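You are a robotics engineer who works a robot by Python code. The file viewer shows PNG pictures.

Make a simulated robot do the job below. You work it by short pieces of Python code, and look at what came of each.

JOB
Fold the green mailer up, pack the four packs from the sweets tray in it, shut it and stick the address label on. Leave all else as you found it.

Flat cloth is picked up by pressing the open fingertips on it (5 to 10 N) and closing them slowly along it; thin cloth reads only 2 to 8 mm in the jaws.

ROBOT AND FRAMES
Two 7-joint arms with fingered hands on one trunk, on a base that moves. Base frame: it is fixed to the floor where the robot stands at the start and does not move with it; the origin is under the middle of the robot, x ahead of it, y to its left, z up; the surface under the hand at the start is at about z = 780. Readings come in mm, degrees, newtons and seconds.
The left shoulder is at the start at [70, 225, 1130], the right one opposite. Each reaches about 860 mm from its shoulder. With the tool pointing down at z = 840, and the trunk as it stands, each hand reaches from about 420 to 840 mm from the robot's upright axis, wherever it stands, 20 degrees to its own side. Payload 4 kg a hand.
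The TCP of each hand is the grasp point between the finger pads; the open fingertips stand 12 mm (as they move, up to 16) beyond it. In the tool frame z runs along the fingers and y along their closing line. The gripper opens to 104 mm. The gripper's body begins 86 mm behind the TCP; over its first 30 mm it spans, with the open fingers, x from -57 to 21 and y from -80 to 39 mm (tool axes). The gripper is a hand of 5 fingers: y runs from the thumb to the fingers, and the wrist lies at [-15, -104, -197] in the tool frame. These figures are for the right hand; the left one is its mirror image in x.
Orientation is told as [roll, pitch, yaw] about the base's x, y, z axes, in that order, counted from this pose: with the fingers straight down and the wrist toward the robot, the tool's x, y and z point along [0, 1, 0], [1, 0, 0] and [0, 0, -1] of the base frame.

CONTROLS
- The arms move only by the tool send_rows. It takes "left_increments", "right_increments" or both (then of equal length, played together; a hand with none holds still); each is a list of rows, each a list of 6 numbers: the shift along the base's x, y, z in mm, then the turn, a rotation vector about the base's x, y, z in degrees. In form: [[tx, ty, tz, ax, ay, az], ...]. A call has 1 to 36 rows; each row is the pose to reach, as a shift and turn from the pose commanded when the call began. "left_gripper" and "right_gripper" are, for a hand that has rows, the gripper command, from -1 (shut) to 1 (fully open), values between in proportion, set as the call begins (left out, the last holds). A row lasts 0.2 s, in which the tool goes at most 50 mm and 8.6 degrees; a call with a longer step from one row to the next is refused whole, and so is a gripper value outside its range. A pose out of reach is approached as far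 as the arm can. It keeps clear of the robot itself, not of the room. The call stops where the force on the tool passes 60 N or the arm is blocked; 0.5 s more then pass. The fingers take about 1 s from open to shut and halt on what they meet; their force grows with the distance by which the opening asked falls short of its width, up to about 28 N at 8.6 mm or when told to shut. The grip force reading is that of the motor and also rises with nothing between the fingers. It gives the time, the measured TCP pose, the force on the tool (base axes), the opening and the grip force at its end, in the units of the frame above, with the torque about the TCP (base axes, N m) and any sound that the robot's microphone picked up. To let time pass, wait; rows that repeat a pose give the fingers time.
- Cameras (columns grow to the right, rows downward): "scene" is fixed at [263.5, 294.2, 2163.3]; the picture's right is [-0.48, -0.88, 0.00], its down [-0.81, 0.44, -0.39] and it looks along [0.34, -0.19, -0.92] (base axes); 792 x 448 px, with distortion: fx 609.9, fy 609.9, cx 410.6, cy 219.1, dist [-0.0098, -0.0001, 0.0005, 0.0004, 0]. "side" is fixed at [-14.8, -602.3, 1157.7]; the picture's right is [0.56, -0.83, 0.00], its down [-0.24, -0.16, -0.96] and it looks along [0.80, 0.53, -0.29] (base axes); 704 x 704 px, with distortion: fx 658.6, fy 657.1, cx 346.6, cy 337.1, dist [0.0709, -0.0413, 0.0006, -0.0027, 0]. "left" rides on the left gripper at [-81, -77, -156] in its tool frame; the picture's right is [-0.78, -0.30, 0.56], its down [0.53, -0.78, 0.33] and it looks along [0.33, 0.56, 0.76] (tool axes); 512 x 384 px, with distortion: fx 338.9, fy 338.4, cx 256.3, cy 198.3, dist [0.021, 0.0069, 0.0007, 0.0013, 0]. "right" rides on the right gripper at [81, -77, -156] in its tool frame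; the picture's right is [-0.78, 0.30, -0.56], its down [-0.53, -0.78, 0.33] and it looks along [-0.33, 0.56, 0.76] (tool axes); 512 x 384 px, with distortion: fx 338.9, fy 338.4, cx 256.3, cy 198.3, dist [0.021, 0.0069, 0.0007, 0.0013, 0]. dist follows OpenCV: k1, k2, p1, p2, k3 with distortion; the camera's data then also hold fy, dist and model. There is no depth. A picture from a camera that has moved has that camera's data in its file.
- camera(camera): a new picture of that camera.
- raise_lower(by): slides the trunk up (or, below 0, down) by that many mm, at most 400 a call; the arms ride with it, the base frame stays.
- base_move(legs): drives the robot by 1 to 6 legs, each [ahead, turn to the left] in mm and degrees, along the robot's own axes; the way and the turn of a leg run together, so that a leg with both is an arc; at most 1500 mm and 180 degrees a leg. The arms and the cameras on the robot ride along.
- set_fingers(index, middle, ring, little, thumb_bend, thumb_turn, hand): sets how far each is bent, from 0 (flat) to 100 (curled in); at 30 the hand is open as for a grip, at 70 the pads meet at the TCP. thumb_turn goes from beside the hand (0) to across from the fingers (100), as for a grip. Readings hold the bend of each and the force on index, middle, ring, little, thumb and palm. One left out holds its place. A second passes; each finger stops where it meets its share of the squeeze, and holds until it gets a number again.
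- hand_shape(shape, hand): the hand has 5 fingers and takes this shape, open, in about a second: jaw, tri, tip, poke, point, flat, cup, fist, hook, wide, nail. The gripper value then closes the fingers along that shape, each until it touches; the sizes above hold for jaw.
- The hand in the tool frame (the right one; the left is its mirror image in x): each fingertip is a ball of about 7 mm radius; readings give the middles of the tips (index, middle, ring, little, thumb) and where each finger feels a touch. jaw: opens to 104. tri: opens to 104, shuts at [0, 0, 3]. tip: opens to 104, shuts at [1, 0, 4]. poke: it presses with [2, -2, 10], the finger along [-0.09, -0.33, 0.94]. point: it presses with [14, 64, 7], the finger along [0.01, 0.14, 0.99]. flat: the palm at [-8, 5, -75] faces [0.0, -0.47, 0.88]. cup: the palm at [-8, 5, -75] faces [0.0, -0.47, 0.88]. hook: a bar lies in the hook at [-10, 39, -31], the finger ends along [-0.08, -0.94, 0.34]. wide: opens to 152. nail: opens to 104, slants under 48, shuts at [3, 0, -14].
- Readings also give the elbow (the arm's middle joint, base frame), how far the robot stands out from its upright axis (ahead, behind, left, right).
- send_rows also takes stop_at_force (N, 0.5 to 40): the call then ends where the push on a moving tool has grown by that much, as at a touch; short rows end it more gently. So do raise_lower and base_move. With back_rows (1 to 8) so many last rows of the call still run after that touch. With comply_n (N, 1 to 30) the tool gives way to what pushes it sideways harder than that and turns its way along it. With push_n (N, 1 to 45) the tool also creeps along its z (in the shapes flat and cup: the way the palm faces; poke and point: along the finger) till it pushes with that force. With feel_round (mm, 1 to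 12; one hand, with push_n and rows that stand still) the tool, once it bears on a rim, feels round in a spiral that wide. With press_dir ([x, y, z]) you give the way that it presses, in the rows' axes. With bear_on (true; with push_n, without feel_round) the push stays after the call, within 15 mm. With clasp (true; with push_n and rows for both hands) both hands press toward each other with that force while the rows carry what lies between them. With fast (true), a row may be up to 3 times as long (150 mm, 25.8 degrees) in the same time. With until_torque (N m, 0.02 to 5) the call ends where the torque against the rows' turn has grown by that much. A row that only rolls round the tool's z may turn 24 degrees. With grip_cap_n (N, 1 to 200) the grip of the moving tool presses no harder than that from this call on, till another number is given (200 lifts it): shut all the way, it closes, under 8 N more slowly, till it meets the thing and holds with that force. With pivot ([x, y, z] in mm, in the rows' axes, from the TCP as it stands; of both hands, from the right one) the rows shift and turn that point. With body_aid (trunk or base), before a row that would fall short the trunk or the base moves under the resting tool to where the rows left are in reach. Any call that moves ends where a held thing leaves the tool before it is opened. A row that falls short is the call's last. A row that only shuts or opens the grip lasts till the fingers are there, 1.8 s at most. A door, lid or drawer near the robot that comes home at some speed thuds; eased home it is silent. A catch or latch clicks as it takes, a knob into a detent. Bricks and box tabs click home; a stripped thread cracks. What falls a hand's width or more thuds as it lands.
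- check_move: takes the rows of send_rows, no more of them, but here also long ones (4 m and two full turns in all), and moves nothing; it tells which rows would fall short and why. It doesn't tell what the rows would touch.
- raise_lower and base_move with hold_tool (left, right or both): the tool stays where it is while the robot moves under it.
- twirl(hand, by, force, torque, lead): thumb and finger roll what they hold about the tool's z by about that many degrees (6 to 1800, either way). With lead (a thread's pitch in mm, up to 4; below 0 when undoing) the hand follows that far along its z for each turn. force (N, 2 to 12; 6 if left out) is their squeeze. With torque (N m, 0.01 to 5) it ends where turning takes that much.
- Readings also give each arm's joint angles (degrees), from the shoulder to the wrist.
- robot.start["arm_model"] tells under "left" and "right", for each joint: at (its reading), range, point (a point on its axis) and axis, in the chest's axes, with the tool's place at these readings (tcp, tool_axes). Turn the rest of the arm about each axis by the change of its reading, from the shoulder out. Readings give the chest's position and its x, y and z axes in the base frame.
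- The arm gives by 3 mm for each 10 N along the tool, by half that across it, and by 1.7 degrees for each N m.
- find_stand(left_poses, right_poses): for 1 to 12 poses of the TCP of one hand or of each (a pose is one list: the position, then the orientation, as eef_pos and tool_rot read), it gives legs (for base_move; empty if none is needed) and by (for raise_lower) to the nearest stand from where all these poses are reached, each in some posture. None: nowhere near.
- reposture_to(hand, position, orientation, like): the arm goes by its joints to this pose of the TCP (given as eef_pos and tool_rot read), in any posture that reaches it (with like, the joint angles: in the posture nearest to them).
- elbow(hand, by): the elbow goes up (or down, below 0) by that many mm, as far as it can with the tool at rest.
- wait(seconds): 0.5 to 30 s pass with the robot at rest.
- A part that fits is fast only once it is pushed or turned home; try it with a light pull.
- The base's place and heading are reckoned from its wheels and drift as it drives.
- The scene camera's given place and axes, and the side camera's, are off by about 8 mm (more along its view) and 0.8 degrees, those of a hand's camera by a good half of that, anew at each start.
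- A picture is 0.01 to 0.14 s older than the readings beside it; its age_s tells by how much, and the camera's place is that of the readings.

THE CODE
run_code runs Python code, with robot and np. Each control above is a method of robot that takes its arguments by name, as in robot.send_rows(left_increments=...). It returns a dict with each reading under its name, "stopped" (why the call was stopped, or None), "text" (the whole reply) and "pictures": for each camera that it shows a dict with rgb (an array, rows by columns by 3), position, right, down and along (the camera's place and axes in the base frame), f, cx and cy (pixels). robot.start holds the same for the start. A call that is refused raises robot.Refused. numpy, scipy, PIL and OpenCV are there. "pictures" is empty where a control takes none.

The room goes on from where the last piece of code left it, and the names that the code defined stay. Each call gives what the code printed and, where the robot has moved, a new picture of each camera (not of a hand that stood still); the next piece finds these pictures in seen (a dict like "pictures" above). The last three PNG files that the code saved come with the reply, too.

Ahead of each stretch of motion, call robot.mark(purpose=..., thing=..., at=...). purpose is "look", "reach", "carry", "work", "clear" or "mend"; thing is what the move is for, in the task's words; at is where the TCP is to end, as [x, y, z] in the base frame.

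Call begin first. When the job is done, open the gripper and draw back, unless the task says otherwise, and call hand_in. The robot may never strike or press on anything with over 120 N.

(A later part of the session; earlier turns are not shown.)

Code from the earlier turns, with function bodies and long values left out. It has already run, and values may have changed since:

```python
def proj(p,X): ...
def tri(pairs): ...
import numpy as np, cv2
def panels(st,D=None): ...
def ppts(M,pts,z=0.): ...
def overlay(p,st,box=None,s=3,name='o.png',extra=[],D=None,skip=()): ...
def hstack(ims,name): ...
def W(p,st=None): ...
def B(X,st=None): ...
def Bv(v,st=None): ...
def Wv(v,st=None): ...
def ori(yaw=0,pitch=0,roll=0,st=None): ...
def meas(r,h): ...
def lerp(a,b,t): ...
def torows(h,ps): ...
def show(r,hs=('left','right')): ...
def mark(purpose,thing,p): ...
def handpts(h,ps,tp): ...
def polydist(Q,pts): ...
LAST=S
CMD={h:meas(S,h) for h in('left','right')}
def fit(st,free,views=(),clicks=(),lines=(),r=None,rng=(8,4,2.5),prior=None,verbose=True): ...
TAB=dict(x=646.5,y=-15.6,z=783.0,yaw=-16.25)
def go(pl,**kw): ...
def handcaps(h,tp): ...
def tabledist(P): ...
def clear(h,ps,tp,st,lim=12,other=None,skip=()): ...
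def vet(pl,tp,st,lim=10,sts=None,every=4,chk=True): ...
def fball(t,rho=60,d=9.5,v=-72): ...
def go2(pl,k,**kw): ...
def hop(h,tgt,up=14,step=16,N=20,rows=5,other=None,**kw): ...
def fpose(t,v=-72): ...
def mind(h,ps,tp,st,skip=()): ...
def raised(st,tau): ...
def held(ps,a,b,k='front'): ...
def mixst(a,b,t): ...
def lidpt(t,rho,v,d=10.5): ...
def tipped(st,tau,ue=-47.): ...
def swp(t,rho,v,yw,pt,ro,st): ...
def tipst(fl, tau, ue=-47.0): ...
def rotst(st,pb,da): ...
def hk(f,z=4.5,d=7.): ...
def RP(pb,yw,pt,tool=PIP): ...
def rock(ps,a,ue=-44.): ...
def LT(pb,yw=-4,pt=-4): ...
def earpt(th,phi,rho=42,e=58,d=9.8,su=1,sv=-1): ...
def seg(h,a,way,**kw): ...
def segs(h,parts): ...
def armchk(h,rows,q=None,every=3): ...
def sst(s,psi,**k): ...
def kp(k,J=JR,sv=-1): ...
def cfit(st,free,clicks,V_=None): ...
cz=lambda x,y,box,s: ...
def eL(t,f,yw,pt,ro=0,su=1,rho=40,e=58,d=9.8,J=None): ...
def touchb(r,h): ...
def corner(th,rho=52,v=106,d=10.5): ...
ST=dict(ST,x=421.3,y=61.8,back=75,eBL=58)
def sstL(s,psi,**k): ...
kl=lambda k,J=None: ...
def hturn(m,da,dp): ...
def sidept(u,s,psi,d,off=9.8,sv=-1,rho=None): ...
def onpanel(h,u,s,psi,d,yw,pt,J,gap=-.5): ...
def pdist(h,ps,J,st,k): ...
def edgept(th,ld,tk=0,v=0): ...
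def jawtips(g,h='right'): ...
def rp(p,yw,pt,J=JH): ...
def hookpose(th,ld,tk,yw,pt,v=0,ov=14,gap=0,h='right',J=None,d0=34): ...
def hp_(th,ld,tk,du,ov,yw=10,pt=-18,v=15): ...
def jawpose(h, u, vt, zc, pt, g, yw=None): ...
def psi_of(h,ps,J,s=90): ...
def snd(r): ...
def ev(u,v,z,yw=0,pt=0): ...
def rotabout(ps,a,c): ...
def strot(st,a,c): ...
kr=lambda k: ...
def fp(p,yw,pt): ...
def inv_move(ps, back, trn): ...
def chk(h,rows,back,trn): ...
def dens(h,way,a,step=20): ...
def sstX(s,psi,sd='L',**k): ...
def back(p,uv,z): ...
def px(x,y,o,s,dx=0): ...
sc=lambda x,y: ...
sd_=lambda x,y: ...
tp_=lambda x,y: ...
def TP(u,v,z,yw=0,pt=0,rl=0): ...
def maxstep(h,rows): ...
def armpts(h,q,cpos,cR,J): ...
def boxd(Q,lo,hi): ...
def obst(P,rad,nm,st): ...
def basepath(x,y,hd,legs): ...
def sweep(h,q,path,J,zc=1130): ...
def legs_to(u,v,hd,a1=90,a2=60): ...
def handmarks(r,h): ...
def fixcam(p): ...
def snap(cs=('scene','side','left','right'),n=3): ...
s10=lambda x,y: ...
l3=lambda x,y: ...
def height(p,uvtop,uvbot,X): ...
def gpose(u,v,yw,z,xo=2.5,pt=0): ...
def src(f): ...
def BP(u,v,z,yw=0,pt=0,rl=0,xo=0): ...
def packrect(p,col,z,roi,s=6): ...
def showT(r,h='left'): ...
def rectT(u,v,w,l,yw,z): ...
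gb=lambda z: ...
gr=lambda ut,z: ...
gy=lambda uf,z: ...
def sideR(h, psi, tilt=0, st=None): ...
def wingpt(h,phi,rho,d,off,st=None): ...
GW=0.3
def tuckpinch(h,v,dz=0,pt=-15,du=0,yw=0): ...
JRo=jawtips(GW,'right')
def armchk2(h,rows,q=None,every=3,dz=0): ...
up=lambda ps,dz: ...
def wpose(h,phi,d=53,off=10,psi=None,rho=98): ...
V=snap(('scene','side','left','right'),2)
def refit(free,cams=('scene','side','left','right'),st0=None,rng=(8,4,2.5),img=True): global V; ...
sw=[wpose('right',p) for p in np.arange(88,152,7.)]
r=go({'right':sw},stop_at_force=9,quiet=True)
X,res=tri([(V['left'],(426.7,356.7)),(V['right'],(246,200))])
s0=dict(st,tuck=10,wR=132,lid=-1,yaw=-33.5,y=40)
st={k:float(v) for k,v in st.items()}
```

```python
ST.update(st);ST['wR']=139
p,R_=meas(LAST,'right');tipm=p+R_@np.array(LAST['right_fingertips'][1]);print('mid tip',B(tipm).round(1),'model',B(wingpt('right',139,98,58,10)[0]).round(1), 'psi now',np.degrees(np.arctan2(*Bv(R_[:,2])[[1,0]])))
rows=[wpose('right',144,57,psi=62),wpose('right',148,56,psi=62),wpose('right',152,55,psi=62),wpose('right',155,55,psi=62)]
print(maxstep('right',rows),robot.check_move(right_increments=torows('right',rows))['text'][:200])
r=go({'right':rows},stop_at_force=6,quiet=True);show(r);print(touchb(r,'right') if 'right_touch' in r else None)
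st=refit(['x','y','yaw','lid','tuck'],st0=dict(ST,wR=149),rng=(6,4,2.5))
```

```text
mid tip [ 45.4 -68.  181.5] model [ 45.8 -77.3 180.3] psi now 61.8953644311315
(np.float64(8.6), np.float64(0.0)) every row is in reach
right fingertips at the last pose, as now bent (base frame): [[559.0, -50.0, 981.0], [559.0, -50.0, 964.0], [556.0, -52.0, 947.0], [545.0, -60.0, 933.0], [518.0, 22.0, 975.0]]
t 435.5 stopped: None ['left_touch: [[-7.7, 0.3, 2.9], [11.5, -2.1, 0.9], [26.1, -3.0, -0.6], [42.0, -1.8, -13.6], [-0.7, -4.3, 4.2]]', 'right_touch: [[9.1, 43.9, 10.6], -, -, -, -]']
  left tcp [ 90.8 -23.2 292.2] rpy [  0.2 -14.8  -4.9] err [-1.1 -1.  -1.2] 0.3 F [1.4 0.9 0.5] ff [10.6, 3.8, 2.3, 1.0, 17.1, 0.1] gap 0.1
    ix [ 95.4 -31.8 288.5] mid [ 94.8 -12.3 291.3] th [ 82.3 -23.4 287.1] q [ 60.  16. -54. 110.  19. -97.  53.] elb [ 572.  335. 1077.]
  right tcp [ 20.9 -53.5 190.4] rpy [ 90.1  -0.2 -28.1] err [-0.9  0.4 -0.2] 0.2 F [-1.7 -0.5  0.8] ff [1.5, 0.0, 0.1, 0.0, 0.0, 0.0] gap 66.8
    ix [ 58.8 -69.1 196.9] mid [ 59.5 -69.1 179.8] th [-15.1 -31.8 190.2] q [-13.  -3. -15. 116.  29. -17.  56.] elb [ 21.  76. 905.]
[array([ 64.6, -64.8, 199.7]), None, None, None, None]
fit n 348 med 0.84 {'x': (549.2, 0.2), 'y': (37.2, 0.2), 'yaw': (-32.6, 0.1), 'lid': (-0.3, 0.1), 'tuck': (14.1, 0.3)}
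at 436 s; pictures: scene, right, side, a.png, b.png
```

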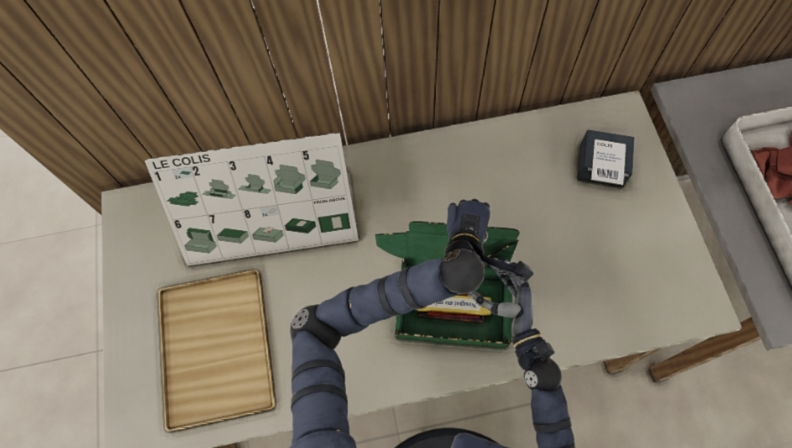

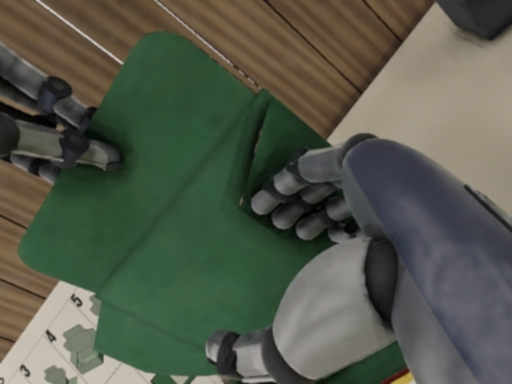

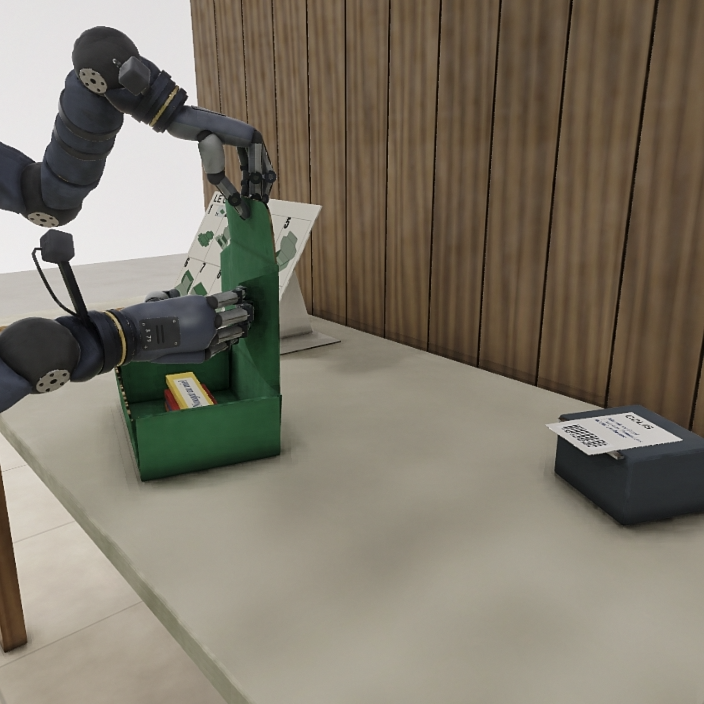

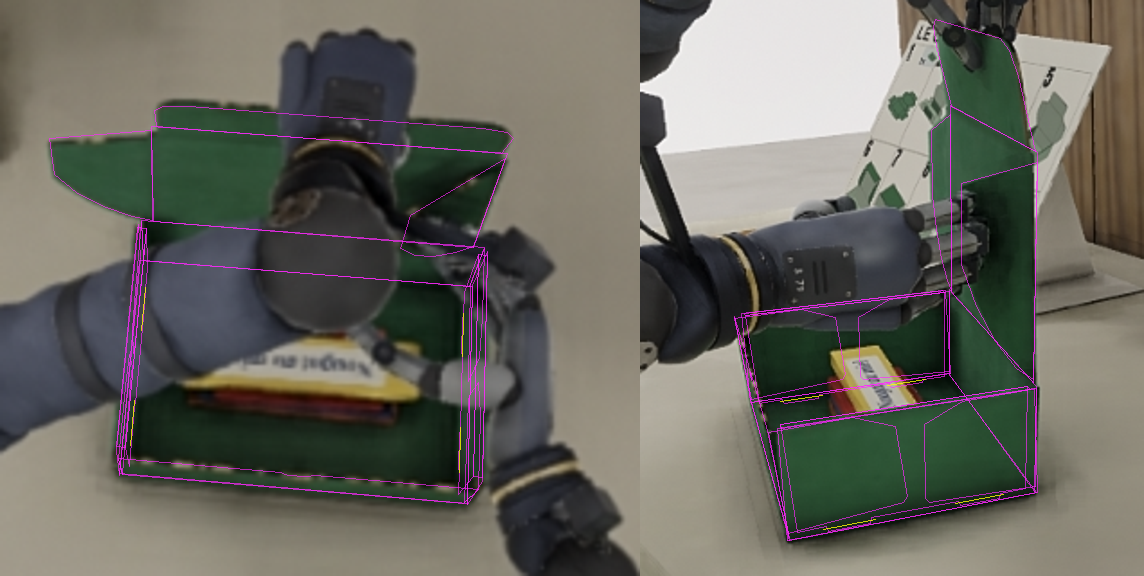

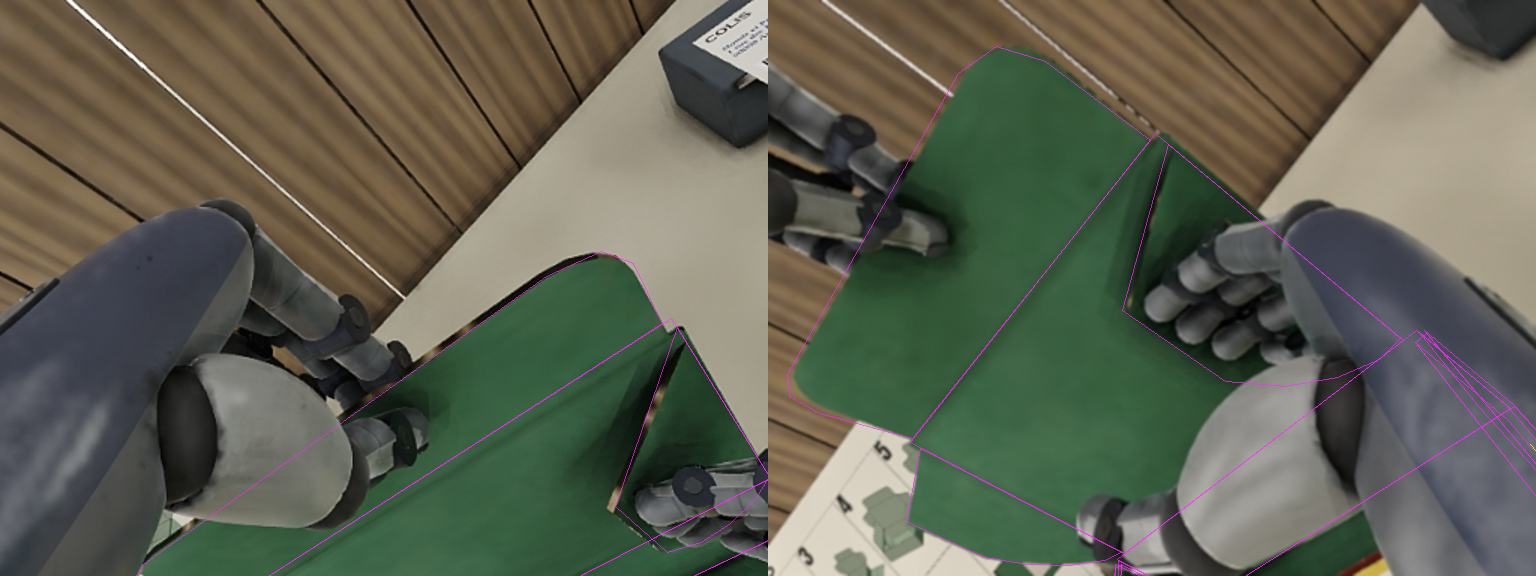

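```python
ST.update(st)
rows=[wpose('right',p,55,psi=62) for p in (142,130,117,104,92)]+[wpose('right',86,55,20,psi=61),wpose('right',86,58,38,psi=59)]
print(maxstep('right',rows),robot.check_move(right_increments=torows('right',rows))['text'][:200])
mark('clear','green mailer (right wing)',rows[-1][0])
r=go({'right':rows},quiet=True);show(r)
st=refit(['x','y','yaw','lid','tuck','wR'],st0=dict(ST,wR=92,tuck=12),rng=(8,4,2.5))
```

```text
(np.float64(16.9), np.float64(2.0)) every row is in reach
right fingertips at the last pose, as now bent (base frame): [[494.0, -115.0, 981.0], [494.0, -115.0, 964.0], [491.0, -116.0, 947.0], [480.0, -124.0, 933.0], [457.0, -41.0, 975.0
t 437.3 stopped: None ['left_touch: [[-4.8, -0.1, 4.2], [10.3, -2.0, 0.6], [27.2, -2.7, -0.8], [41.8, -2.0, -14.2], [-0.1, -4.3, 3.7]]']
  left tcp [ 85.9 -22.2 292.5] rpy [  0.3 -14.9  -5.9] err [-1.6 -1.2 -0.9] 0.3 F [0.7 0.3 0.1] ff [8.7, 4.8, 2.6, 1.2, 17.2, 0.0] gap 0.1
    ix [ 90.4 -27.8 288.2] mid [ 91.6 -12.1 291.3] th [ 79.9 -22.7 287.2] q [ 60.  16. -54. 110.  19. -97.  53.] elb [ 572.  335. 1077.]
  right tcp [  -0.1 -141.6  191.8] rpy [ 89.8   0.  -31. ] err [ 1.7 -2.   0.5] 0.2 F [-0.4  0.5  0.1] ff [0.0, 0.1, 0.0, 0.1, 0.0, 0.0] gap 66.7
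    ix [  37.  -159.   198.2] mid [  37.6 -159.1  181. ] th [ -35.  -118.1  191.7] q [-18.  11.  -8. 122.  39. -14.  60.] elb [-42.  17. 914.]
fit n 330 med 0.72 {'x': (549.8, 0.2), 'y': (36.0, 0.1), 'yaw': (-32.5, 0.1), 'lid': (1.3, 0.1), 'tuck': (10.0, 0.4), 'wR': (101.1, 1.6)}
at 437 s; pictures: scene, right, side, a.png, b.png
```

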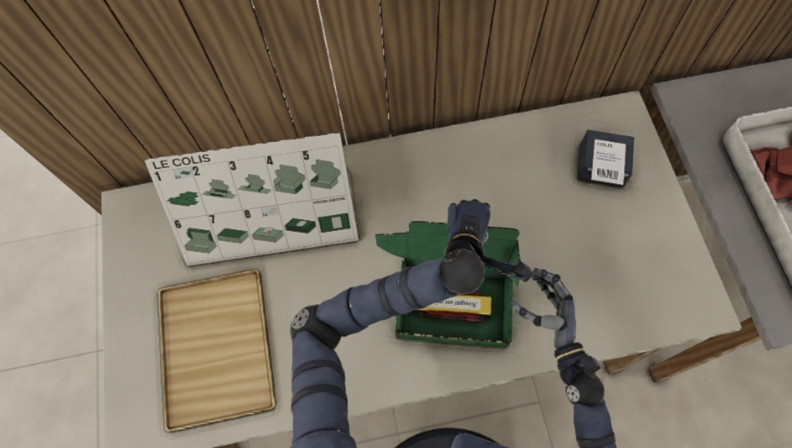

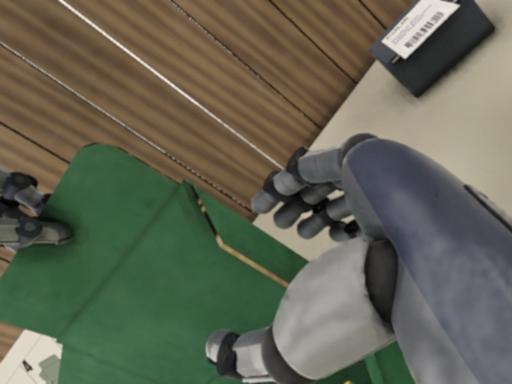

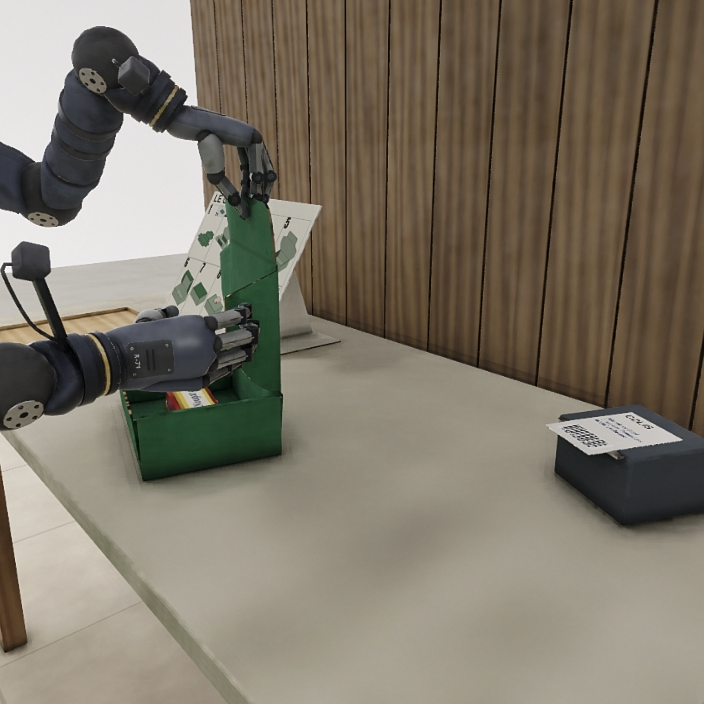

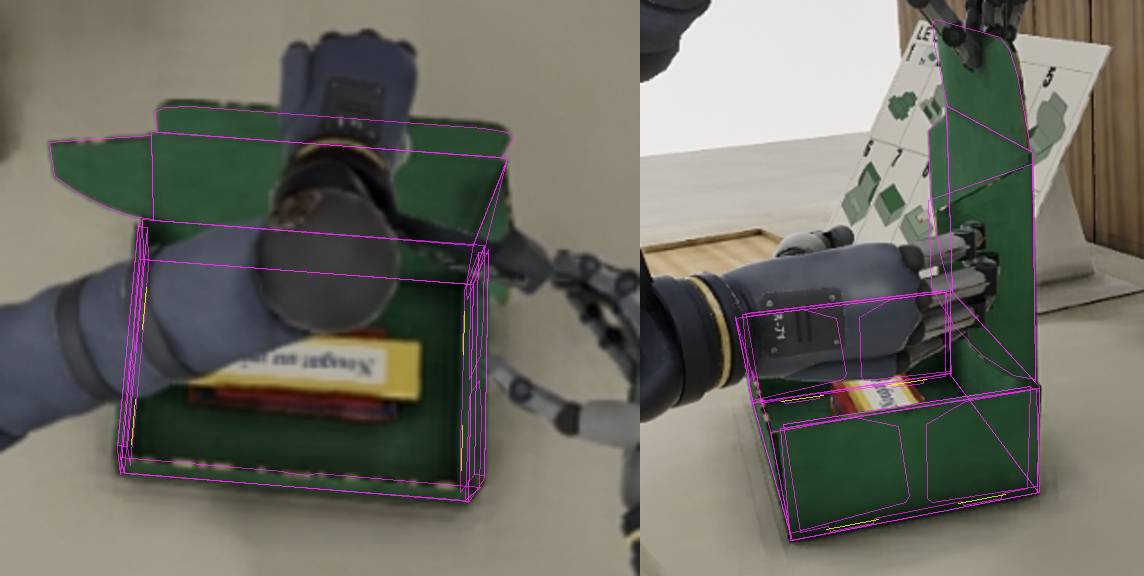

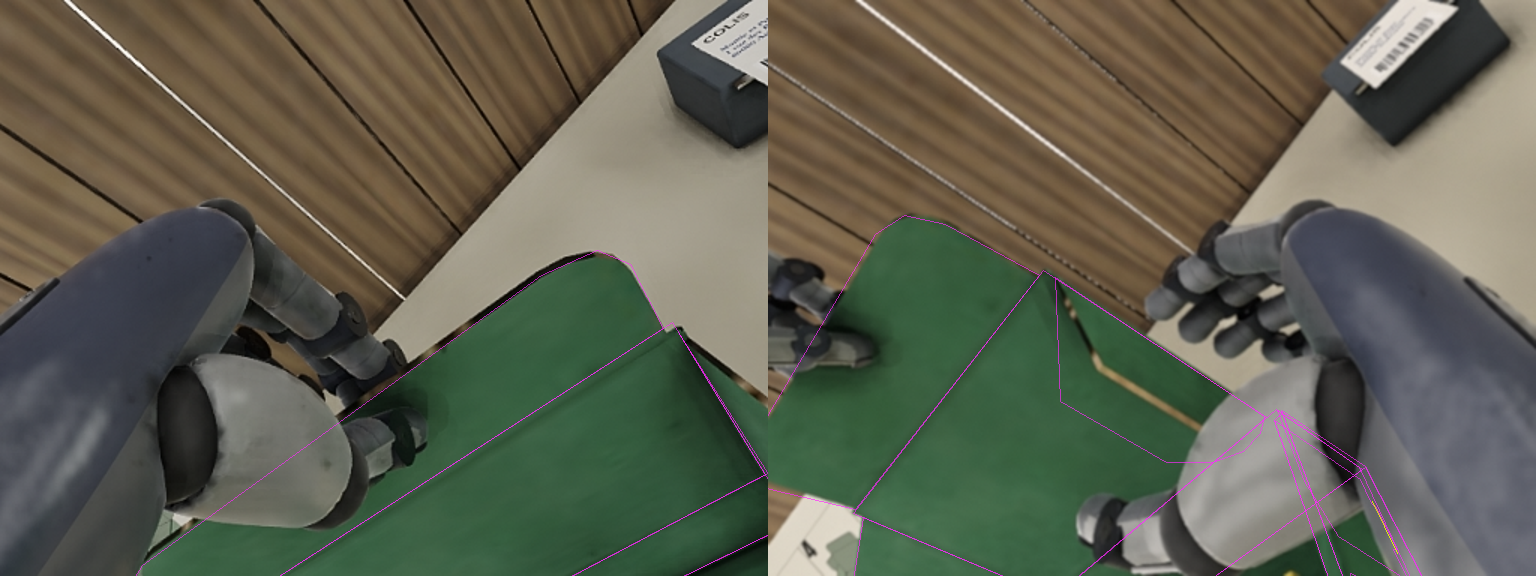

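```python
ST.update(st)
for ph in range(64,100,4):
    M,pts,fl=panels(dict(st,wR=ph))['wR'];c=ppts(M,pts)[5];print(ph,B(c,st).round(1),proj(V['right'],c[None]).round(1),proj(V['scene'],c[None]).round(1))
print((1097-768)/1.5,366/1.5)
st=fit(dict(ST,wR=78),['wR'],[V[c] for c in ('scene','right','left','side')],rng=(5,3,2))
hstack([overlay(V['scene'],st,(440,190,560,370),4,None),overlay(V['right'],st,(100,130,400,384),2.8,None)],'a.png')
```

```text
64 [  26.9 -144.1  207.2] [[235.8 217.6]] [[530.1 272.9]]
68 [  25.  -139.8  207.3] [[231.3 224.1]] [[528.  273.6]]
72 [  23.4 -135.4  207.3] [[226.7 230.4]] [[525.9 274.2]]
76 [  22.1 -130.8  207.3] [[222.1 236.6]] [[523.6 274.6]]
80 [  21.1 -126.2  207.3] [[217.4 242.4]] [[521.4 274.9]]
84 [  20.5 -121.6  207.4] [[212.8 248. ]] [[519.1 275. ]]
88 [  20.1 -116.9  207.4] [[208.2 253.2]] [[516.8 275. ]]
92 [  20.1 -112.2  207.4] [[203.8 258. ]] [[514.5 274.8]]
96 [  20.5 -107.5  207.4] [[199.5 262.4]] [[512.2 274.5]]
219.33333333333334 244.0
fit n 344 med 0.72 {'wR': (80.4, 0.2)}
at 437 s; pictures: a.png
```

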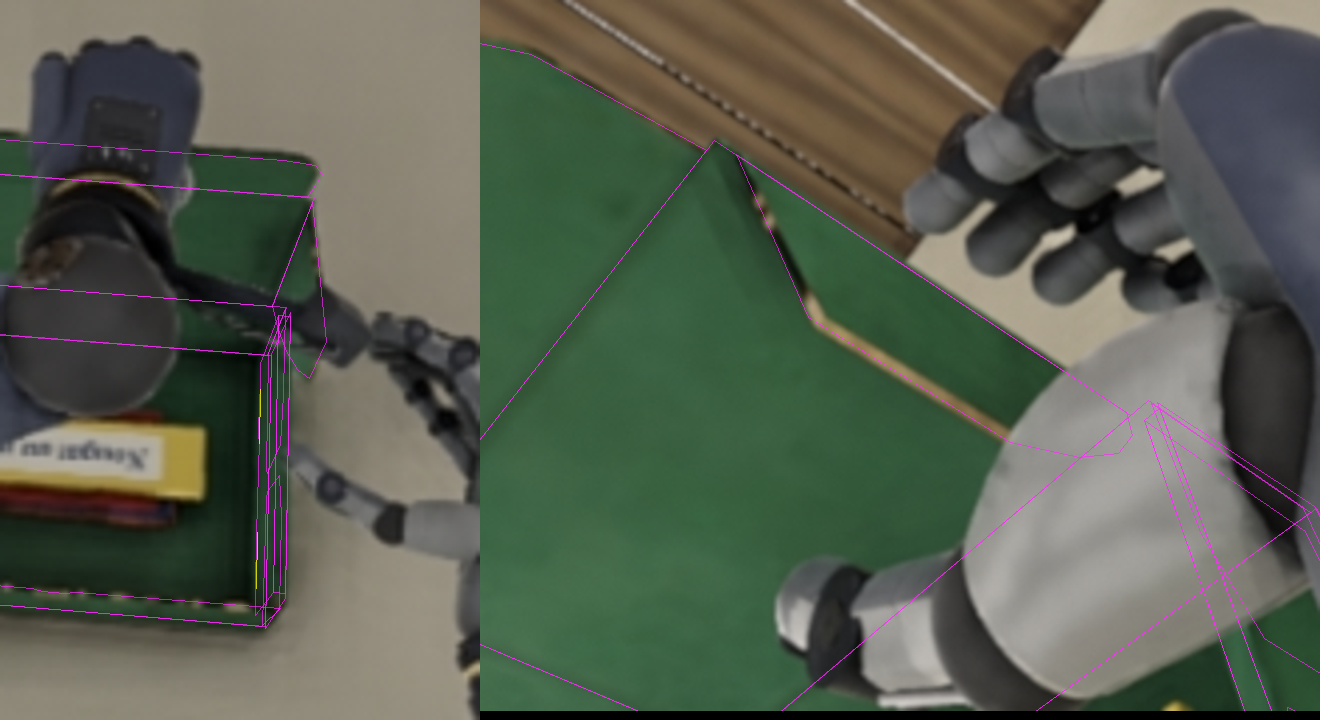

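```python
ST['wR']=80
rows=[wpose('right',82,56,22,psi=60)]+[wpose('right',p,55,psi=np.interp(p,[90,150,170],[61,60,56])) for p in (88,100,112,124,136,146,153,159,164,169)]
print(maxstep('right',rows),robot.check_move(right_increments=torows('right',rows))['text'][:200])
ps=rows[-1];P,rad,nm=handpts('right',ps,JRo);M,pts,fl=panels(dict(ST,wR=169))['wR'];d=polydist((P-M[:3,3])@M[:3,:3],pts)-rad
print({n:round(float(min(d[np.array(nm)==n])),1) for n in ('ix','ixM','ixP','mid','midM','midP','ring','ringM','lit','litM')},clear('right',ps,JRo,dict(ST,wR=169),lim=15,skip=('wR',),other=('left',CMD['left'],jawtips(-1,'left'))))
```

```text
(np.float64(17.2), np.float64(1.2)) every row is in reach
right fingertips at the last pose, as now bent (base frame): [[573.0, -54.0, 979.0], [573.0, -54.0, 962.0], [569.0, -55.0, 945.0], [558.0, -62.0, 931.0], [539.0, 22.0, 973.0]]
{'ix': 1.4, 'ixM': 7.2, 'ixP': 19.6, 'mid': 0.5, 'midM': 4.8, 'midP': 14.6, 'ring': 2.1, 'ringM': 6.7, 'lit': 9.7, 'litM': 17.7} ['mid-lid:13']
at 437 s; pictures: scene, side
```

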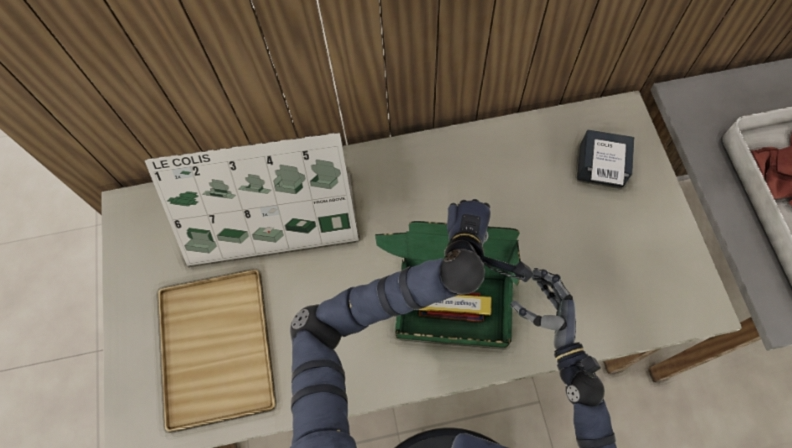

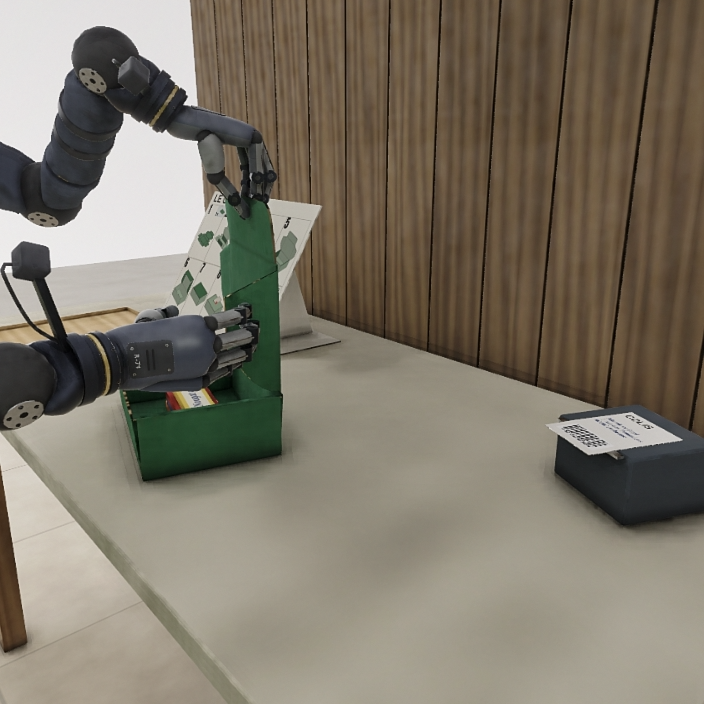

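```python
mark('work','green mailer (right wing)',rows[-1][0])
r=go({'right':rows[:7]},quiet=True)
r=go({'right':rows[7:]},stop_at_force=6,quiet=True);show(r);print(touchb(r,'right') if 'right_touch' in r else None)
st=refit(['x','y','yaw','lid','tuck'],st0=dict(ST,wR=162,tuck=14),rng=(6,4,2.5))
for ph in range(150,176,4):
    M,pts,fl=panels(dict(st,wR=ph))['wR'];c=ppts(M,pts)[5];print(ph,B(c,st).round(1),(proj(V['left'],c[None])*1.5).round(1))
```

```text
t 440.5 stopped: None ['left_touch: [[-5.2, -0.5, 3.7], [10.5, -1.2, 0.8], [27.6, -3.7, -1.4], [42.2, -1.9, -14.1], [-0.3, -4.2, 3.9]]', 'right_touch: [[10.0, 43.1, 10.9], -, -, -, -]']
  left tcp [ 85.2 -21.2 292.2] rpy [  0.2 -14.8  -6. ] err [-1.1 -0.6 -1.2] 0.3 F [-0.4  0.6 -0.4] ff [9.0, 4.6, 2.3, 1.6, 16.9, 0.1] gap 0.1
    ix [ 89.6 -26.9 287.9] mid [ 90.8 -11.1 291. ] th [ 77.5 -20.1 287.4] q [ 60.  16. -54. 110.  19. -97.  53.] elb [ 572.  335. 1077.]
  right tcp [ 31.9 -44.2 189.5] rpy [ 90.    0.1 -33.7] err [ 0.9 -0.4  0.4] 0.1 F [-0.7  0.5 -0.1] ff [1.3, 0.0, 0.0, 0.1, 0.1, 0.0] gap 66.2
    ix [ 66.5 -63.  194.9] mid [ 68.7 -63.5 178.6] th [ -1.8 -19.  189.5] q [-12.  -8. -15. 113.  16. -15.  64.] elb [ 39.  98. 908.]
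[array([ 73.8, -59.1, 199.4]), None, None, None, None]
fit n 339 med 0.89 {'x': (551.1, 0.2), 'y': (35.0, 0.1), 'yaw': (-31.8, 0.1), 'lid': (0.8, 0.1), 'tuck': (11.8, 0.6)}
150 [ 54.8 -56.2 206.9] [[609.7 497.6]]
154 [ 59.  -54.  206.8] [[598.8 490.8]]
158 [ 63.3 -52.  206.7] [[588.7 483.7]]
162 [ 67.7 -50.4 206.5] [[579.6 476.1]]
166 [ 72.2 -49.1 206.4] [[571.3 468.3]]
170 [ 76.8 -48.2 206.3] [[563.8 460.2]]
174 [ 81.5 -47.5 206.1] [[557.3 451.9]]
at 441 s; pictures: scene, right, side, a.png, b.png
```

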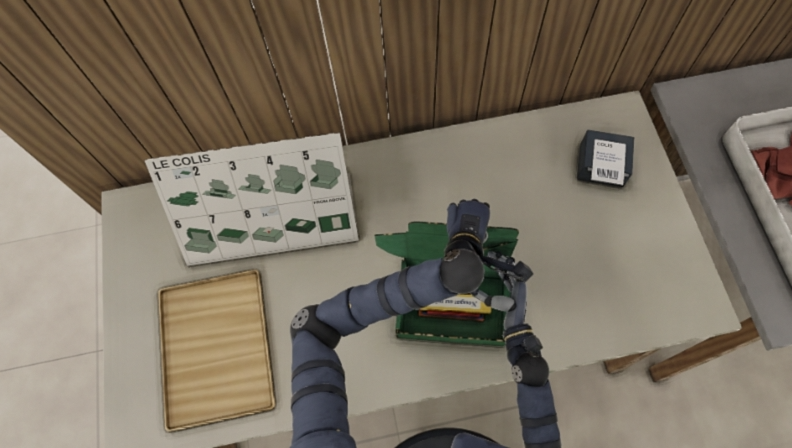

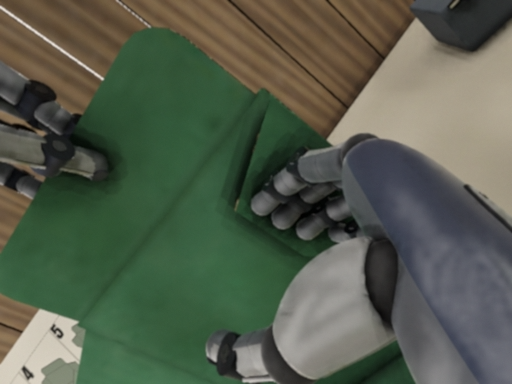

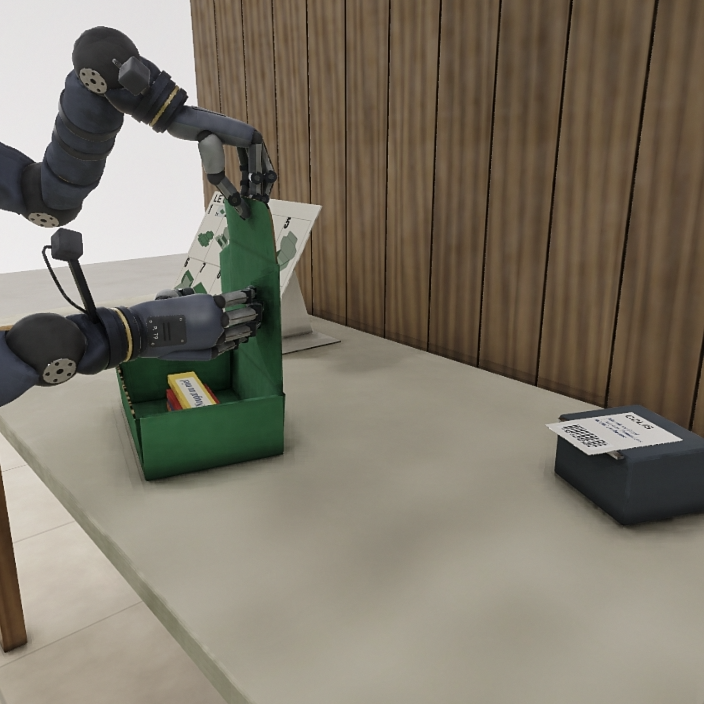

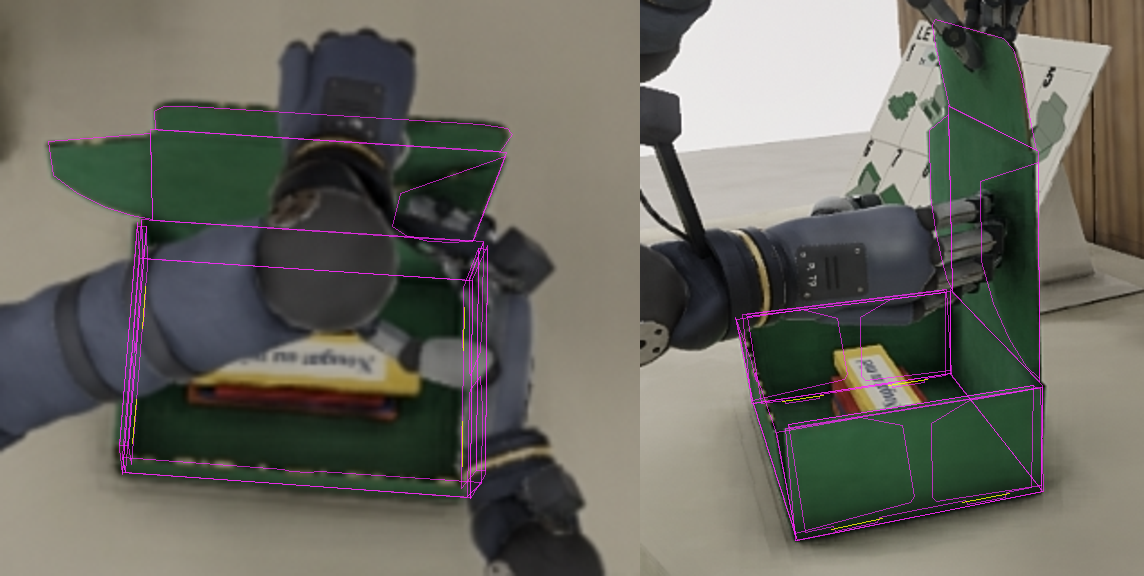

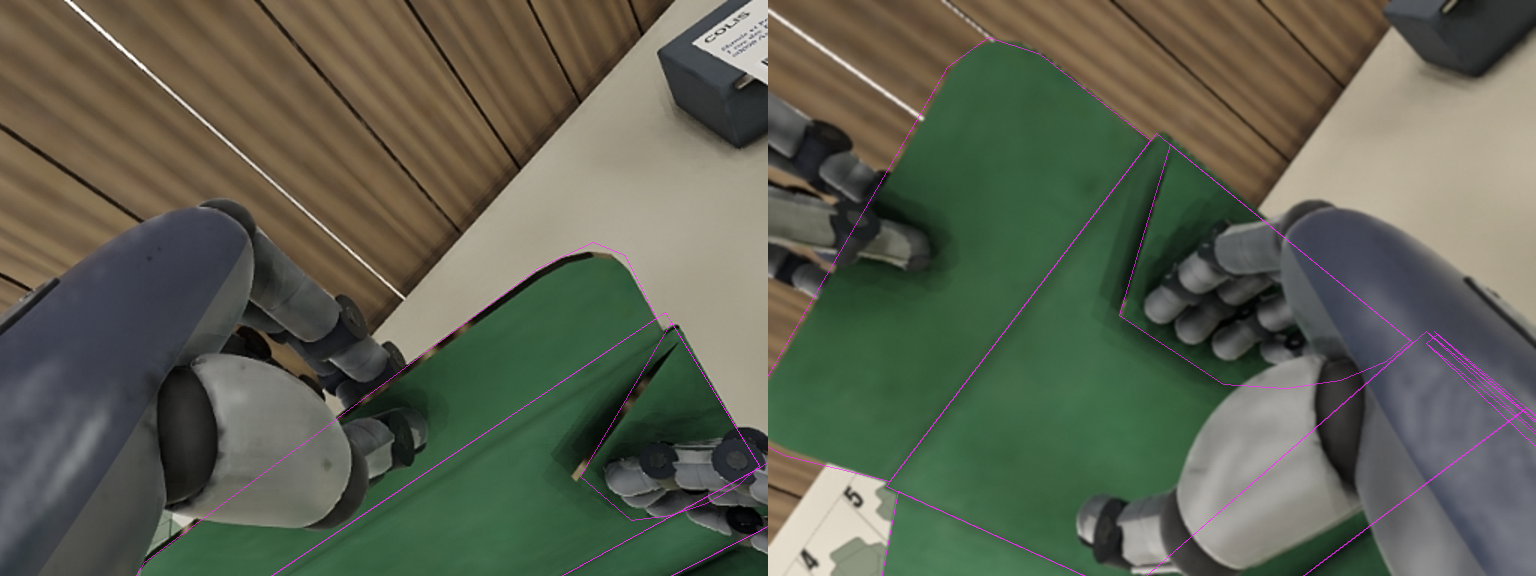

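```python
ST.update(st)
r=go({'right':[wpose('right',169,55,psi=55.5),wpose('right',173,55,psi=55.5)]},stop_at_force=5,quiet=True);show(r,('right',))
V=snap(('left',),2);Lw=V['left']
rows=[wpose('right',p,55,psi=57) for p in (160,146,132,118,104,94)]+[wpose('right',88,55,20,psi=57),wpose('right',88,58,36,psi=57)]
mark('clear','green mailer (right wing)',rows[-1][0])
r=go({'right':rows},quiet=True);show(r,('right',))
st=refit(['x','y','yaw','lid','tuck'],st0=dict(ST,wR=92,tuck=12),rng=(6,4,2.5))
for ph in range(80,104,4):
    M,pts,fl=panels(dict(st,wR=ph))['wR'];c=ppts(M,pts)[5];print(ph,B(c,st).round(1),(proj(V['right'],c[None])*1.5+[768,0]).round(1))
```

```text
t 441.4 stopped: None ['left_touch: [[-5.1, 0.2, 3.7], [9.6, -1.9, 0.8], [26.4, -2.7, -0.7], [41.7, -3.4, -13.9], [0.1, -4.2, 2.0]]', 'right_touch: [[10.2, 44.3, 12.0], -, -, -, -]']
  right tcp [ 35.1 -43.4 189.2] rpy [ 90.    0.1 -34.4] err [-0.6 -1.3  0.1] 0.2 F [-2.1 -0.8 -0.7] ff [2.0, 0.0, 0.0, 0.0, 0.0, 0.0] gap 68.5
    ix [ 71.7 -61.9 196.3] mid [ 71.8 -63.1 178.3] th [  1.7 -17.9 189.2] q [-11.  -8. -16. 112.  13. -15.  67.] elb [ 47.  90. 905.]
t 443.5 stopped: None ['left_touch: [[-7.2, -0.5, 3.9], [9.7, -2.3, 1.3], [27.3, -2.7, -1.0], [42.7, -3.2, -13.6], [-0.4, -4.1, 3.3]]']
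  right tcp [  -5.3 -133.4  190.7] rpy [ 90.    0.2 -32.7] err [-0.5  1.   0.4] 0.4 F [ 0.6 -0.2  0.2] ff [0.1, 0.0, 0.0, 0.0, 0.0, 0.0] gap 66.5
    ix [  31.5 -152.2  196.8] mid [  31.9 -152.   179.8] th [ -39.5 -108.8  190.7] q [-17.  13. -12. 122.  18. -12.  81.] elb [-44.   8. 917.]
fit n 366 med 0.65 {'x': (553.0, 0.2), 'y': (31.6, 0.2), 'yaw': (-30.6, 0.1), 'lid': (2.7, 0.1), 'tuck': (10.0, 0.4)}
80 [  18.  -126.2  205.8] [[1105.2  346.9]]
84 [  17.4 -121.6  205.8] [[1098.4  355.6]]
88 [  17.1 -116.9  205.8] [[1091.6  363.8]]
92 [  17.1 -112.2  205.8] [[1084.9  371.5]]
96 [  17.4 -107.5  205.8] [[1078.4  378.5]]
100 [  18.  -102.8  205.8] [[1072.1  384.9]]
at 444 s; pictures: scene, right, side, a.png, b.png
```

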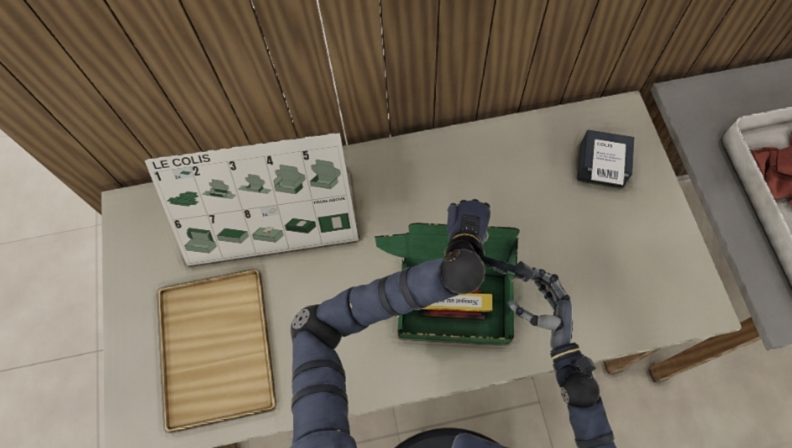

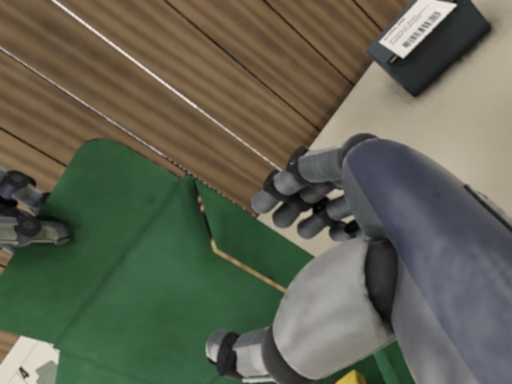

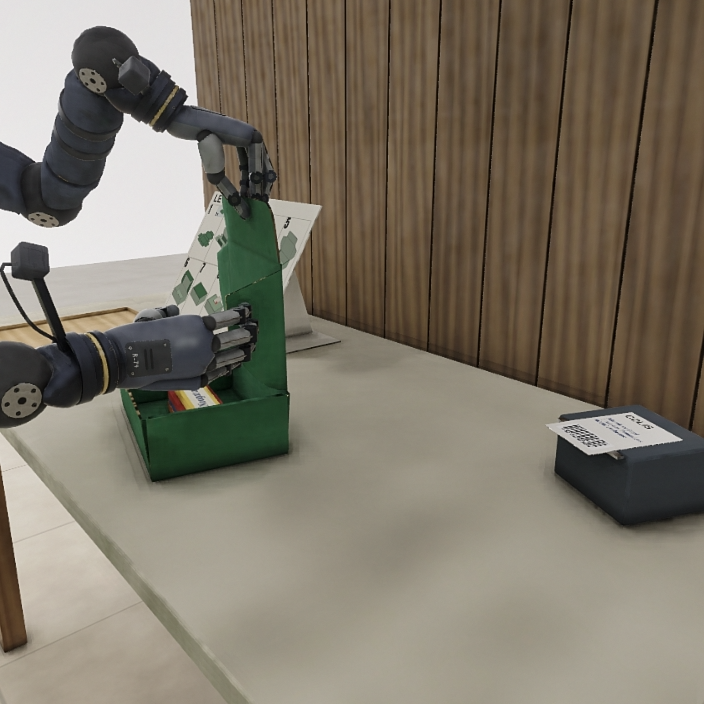

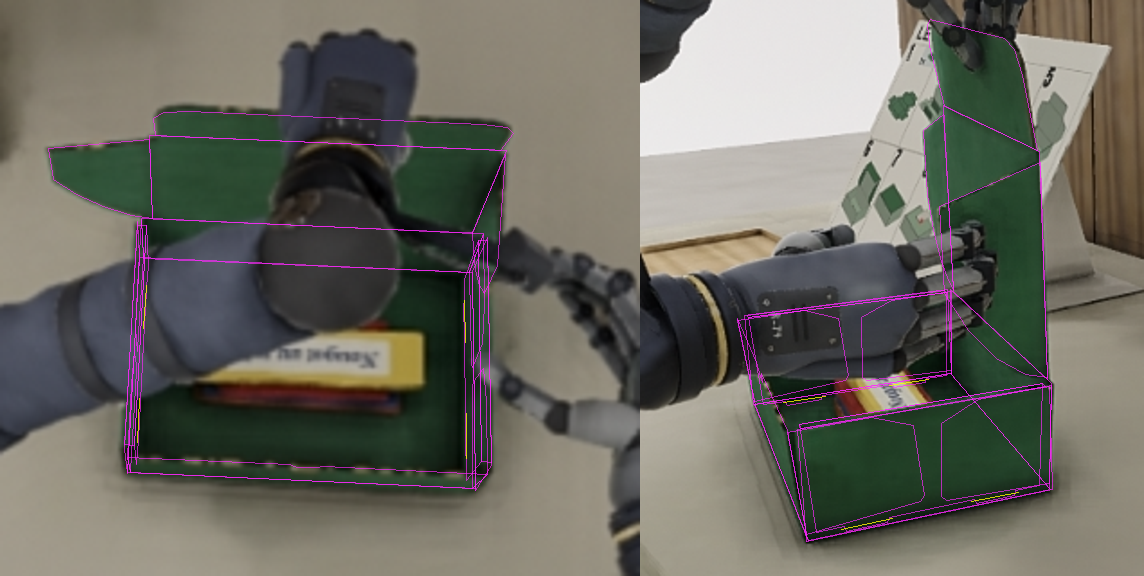

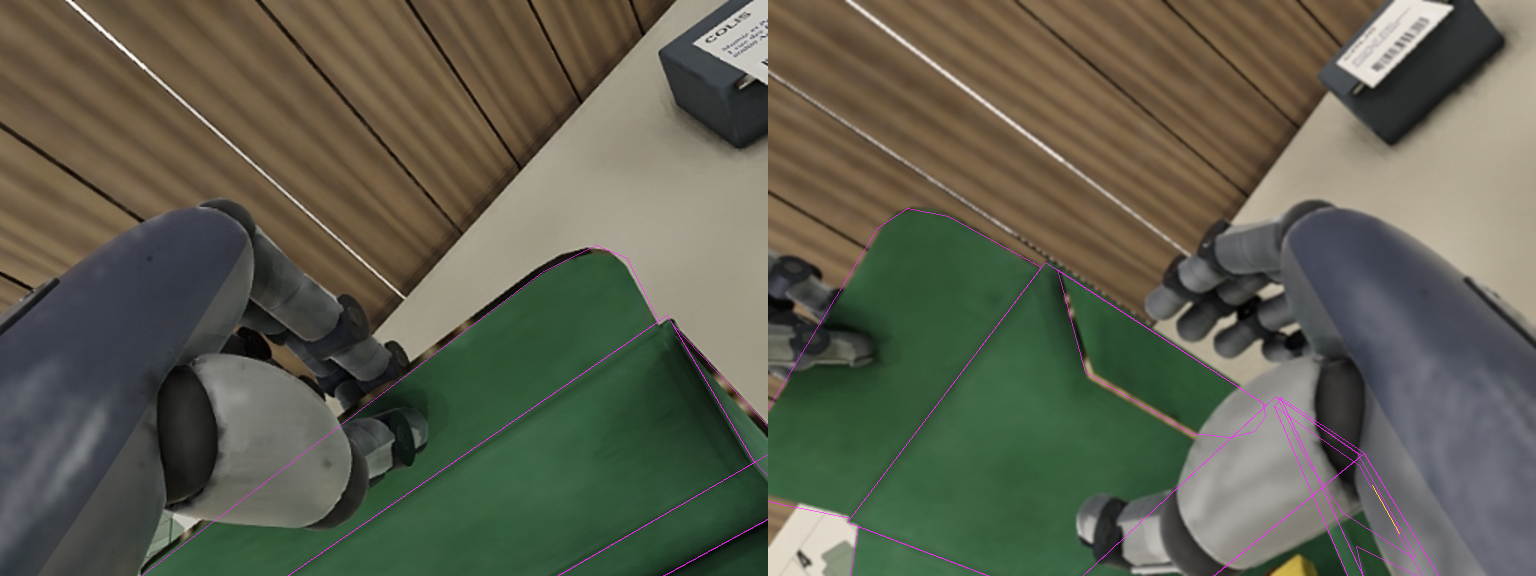

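```python
ST.update(st);ST['wR']=91
def tuckpt(v,d,off=0,st=None):
    M,pts,fl=panels(st or ST)['tuck'];P=ppts(M,pts);o=(P[0]+P[-1])/2;ev=P[-1]-P[0];ev/=np.linalg.norm(ev);ed=P[1]-P[0];ed/=np.linalg.norm(ed);n=np.cross(ev,ed)
    return o+ev*v+ed*d+n*off
ST1=dict(ST,tuck=7,lid=1)
print(B(tuckpt(20,54,0,ST1)),B(tuckpt(20,54,5,ST1)),B(tuckpt(-20,54,0,ST)))
def tuckpinch(h,v,dz=0,pt=-15,du=0,yw=0,st=None):
    R_=ori(yw,pt,0,ST);return (tuckpt(v,54,1.5,st)+Wv([du,0,dz])-R_@np.array([0,-2.5,3.5]),R_)
cl=CMD['left'];clb=B(cl[0])
L1_=up(cl,22);L2_=(W([clb[0]+4,clb[1]+25,clb[2]+48],ST),cl[1])
tgt=wpose('left',0,112,25)
midL=(W([92,235,300],ST),lerp(cl,tgt,.55)[1])
wayL=[L1_,L2_,(W([90,120,338],ST),lerp(cl,tgt,.2)[1]),midL,tgt,wpose('left',0,85,23)]
pr=tuckpinch('right',15,0,yw=4,st=ST1);cr=CMD['right']
wayR=[(W([-15,-150,235],ST),lerp(cr,pr,.15)[1]),(W([-12,-140,310],ST),lerp(cr,pr,.5)[1]),(W([20,-70,355],ST),lerp(cr,pr,.88)[1]),tuckpinch('right',8,50,du=-8,yw=4,st=ST1),tuckpinch('right',15,22,yw=4,st=ST1)]
rowsR=seg('right',cr,wayR,step=38,dang=6.3);rowsL=seg('left',cl,wayL,step=38,dang=6.3);print(len(rowsR),len(rowsL))
n=max(len(rowsR),len(rowsL))+1
rowsR=seg('right',cr,wayR,n=n);rowsL=seg('left',cl,wayL,n=n)
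print(n,maxstep('left',rowsL),maxstep('right',rowsR))
JLw=jawtips(GW,'left')
for a,b in zip(rowsL,rowsR):
    ca,cb=clear('left',a,JLw,ST1,lim=14),clear('right',b,JRo,ST1,lim=14,other=('left',a,JLw))
    print(B(a[0]).round(),ca,B(b[0]).round(),cb)
print(robot.check_move(left_increments=torows('left',rowsL),right_increments=torows('right',rowsR))['text'][:300])
swL=[wpose('left',p,psi=np.interp(p,[0,80,170],[80,76,58])) for p in np.arange(0,176,13.)]
print(robot.check_move(left_increments=torows('left',(rowsL+swL)[-36:]))['text'][:300])
print('card corner',B(W([112,215,0],TAB)).round(),B(W([112,640,0],TAB)).round())
```

```text
[ 83.77  20.   289.87] [ 88.75  20.   290.35] [ 74.76 -20.   289.32]
19 19
20 (np.float64(33.2), np.float64(6.8)) (np.float64(29.7), np.float64(6.5))
[ 81. -21. 311.] [] [ -12. -138.  200.] []
[ 82. -14. 330.] [] [ -14. -144.  212.] []
[ 85.   6. 341.] [] [ -15. -149.  226.] []
[ 87.  33. 341.] [] [ -15. -150.  240.] []
[ 88.  64. 340.] [] [ -15. -149.  254.] []
[ 89.  97. 339.] [] [ -14. -148.  268.] []
[ 90. 129. 337.] [] [ -14. -146.  283.] []
[ 91. 160. 333.] [] [ -13. -143.  297.] []
[ 92. 192. 325.] [] [ -12. -140.  309.] []
[ 92. 218. 315.] [] [ -10. -134.  321.] []
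[ 92. 234. 304.] [] [  -6. -124.  332.] []
[ 91. 235. 291.] [] [  -0. -110.  342.] []
[ 89. 235. 271.] [] [  7. -95. 350.] []
[ 86. 234. 248.] [] [ 15. -79. 354.] []
[ 83. 232. 226.] [] [ 27. -60. 355.] []
[ 79. 231. 207.] [] [ 44. -35. 353.] []
[ 75. 228. 195.] [] [ 60. -14. 350.] []
[ 71. 226. 189.] [] [ 75.   4. 346.] []
[ 68. 216. 189.] [] [ 84.  13. 332.] []
[ 67. 198. 189.] [] [ 87.  15. 316.] []
every row is in reach
left fingertips at the last pose, as now bent (base frame): [[714.0, 162.0, 978.0], [713.0, 166.0, 961.0], [713.0, 168.0, 944.0], [718.0, 180.0, 930.0], [702.0, 168.0, 973.0]]
right fingertips at the last pose, as now bent (base frame): [[675.0, -12.0, 1107.0], [667.0, -28.0, 1
every row is in reach
left fingertips at the last pose, as now bent (base frame): [[606.0, 53.0, 978.0], [603.0, 57.0, 961.0], [602.0, 58.0, 944.0], [602.0, 71.0, 930.0], [593.0, 55.0, 973.0]]
card corner [154. 237.   0.] [ 49. 649.   0.]
at 444 s; pictures: scene, side
```

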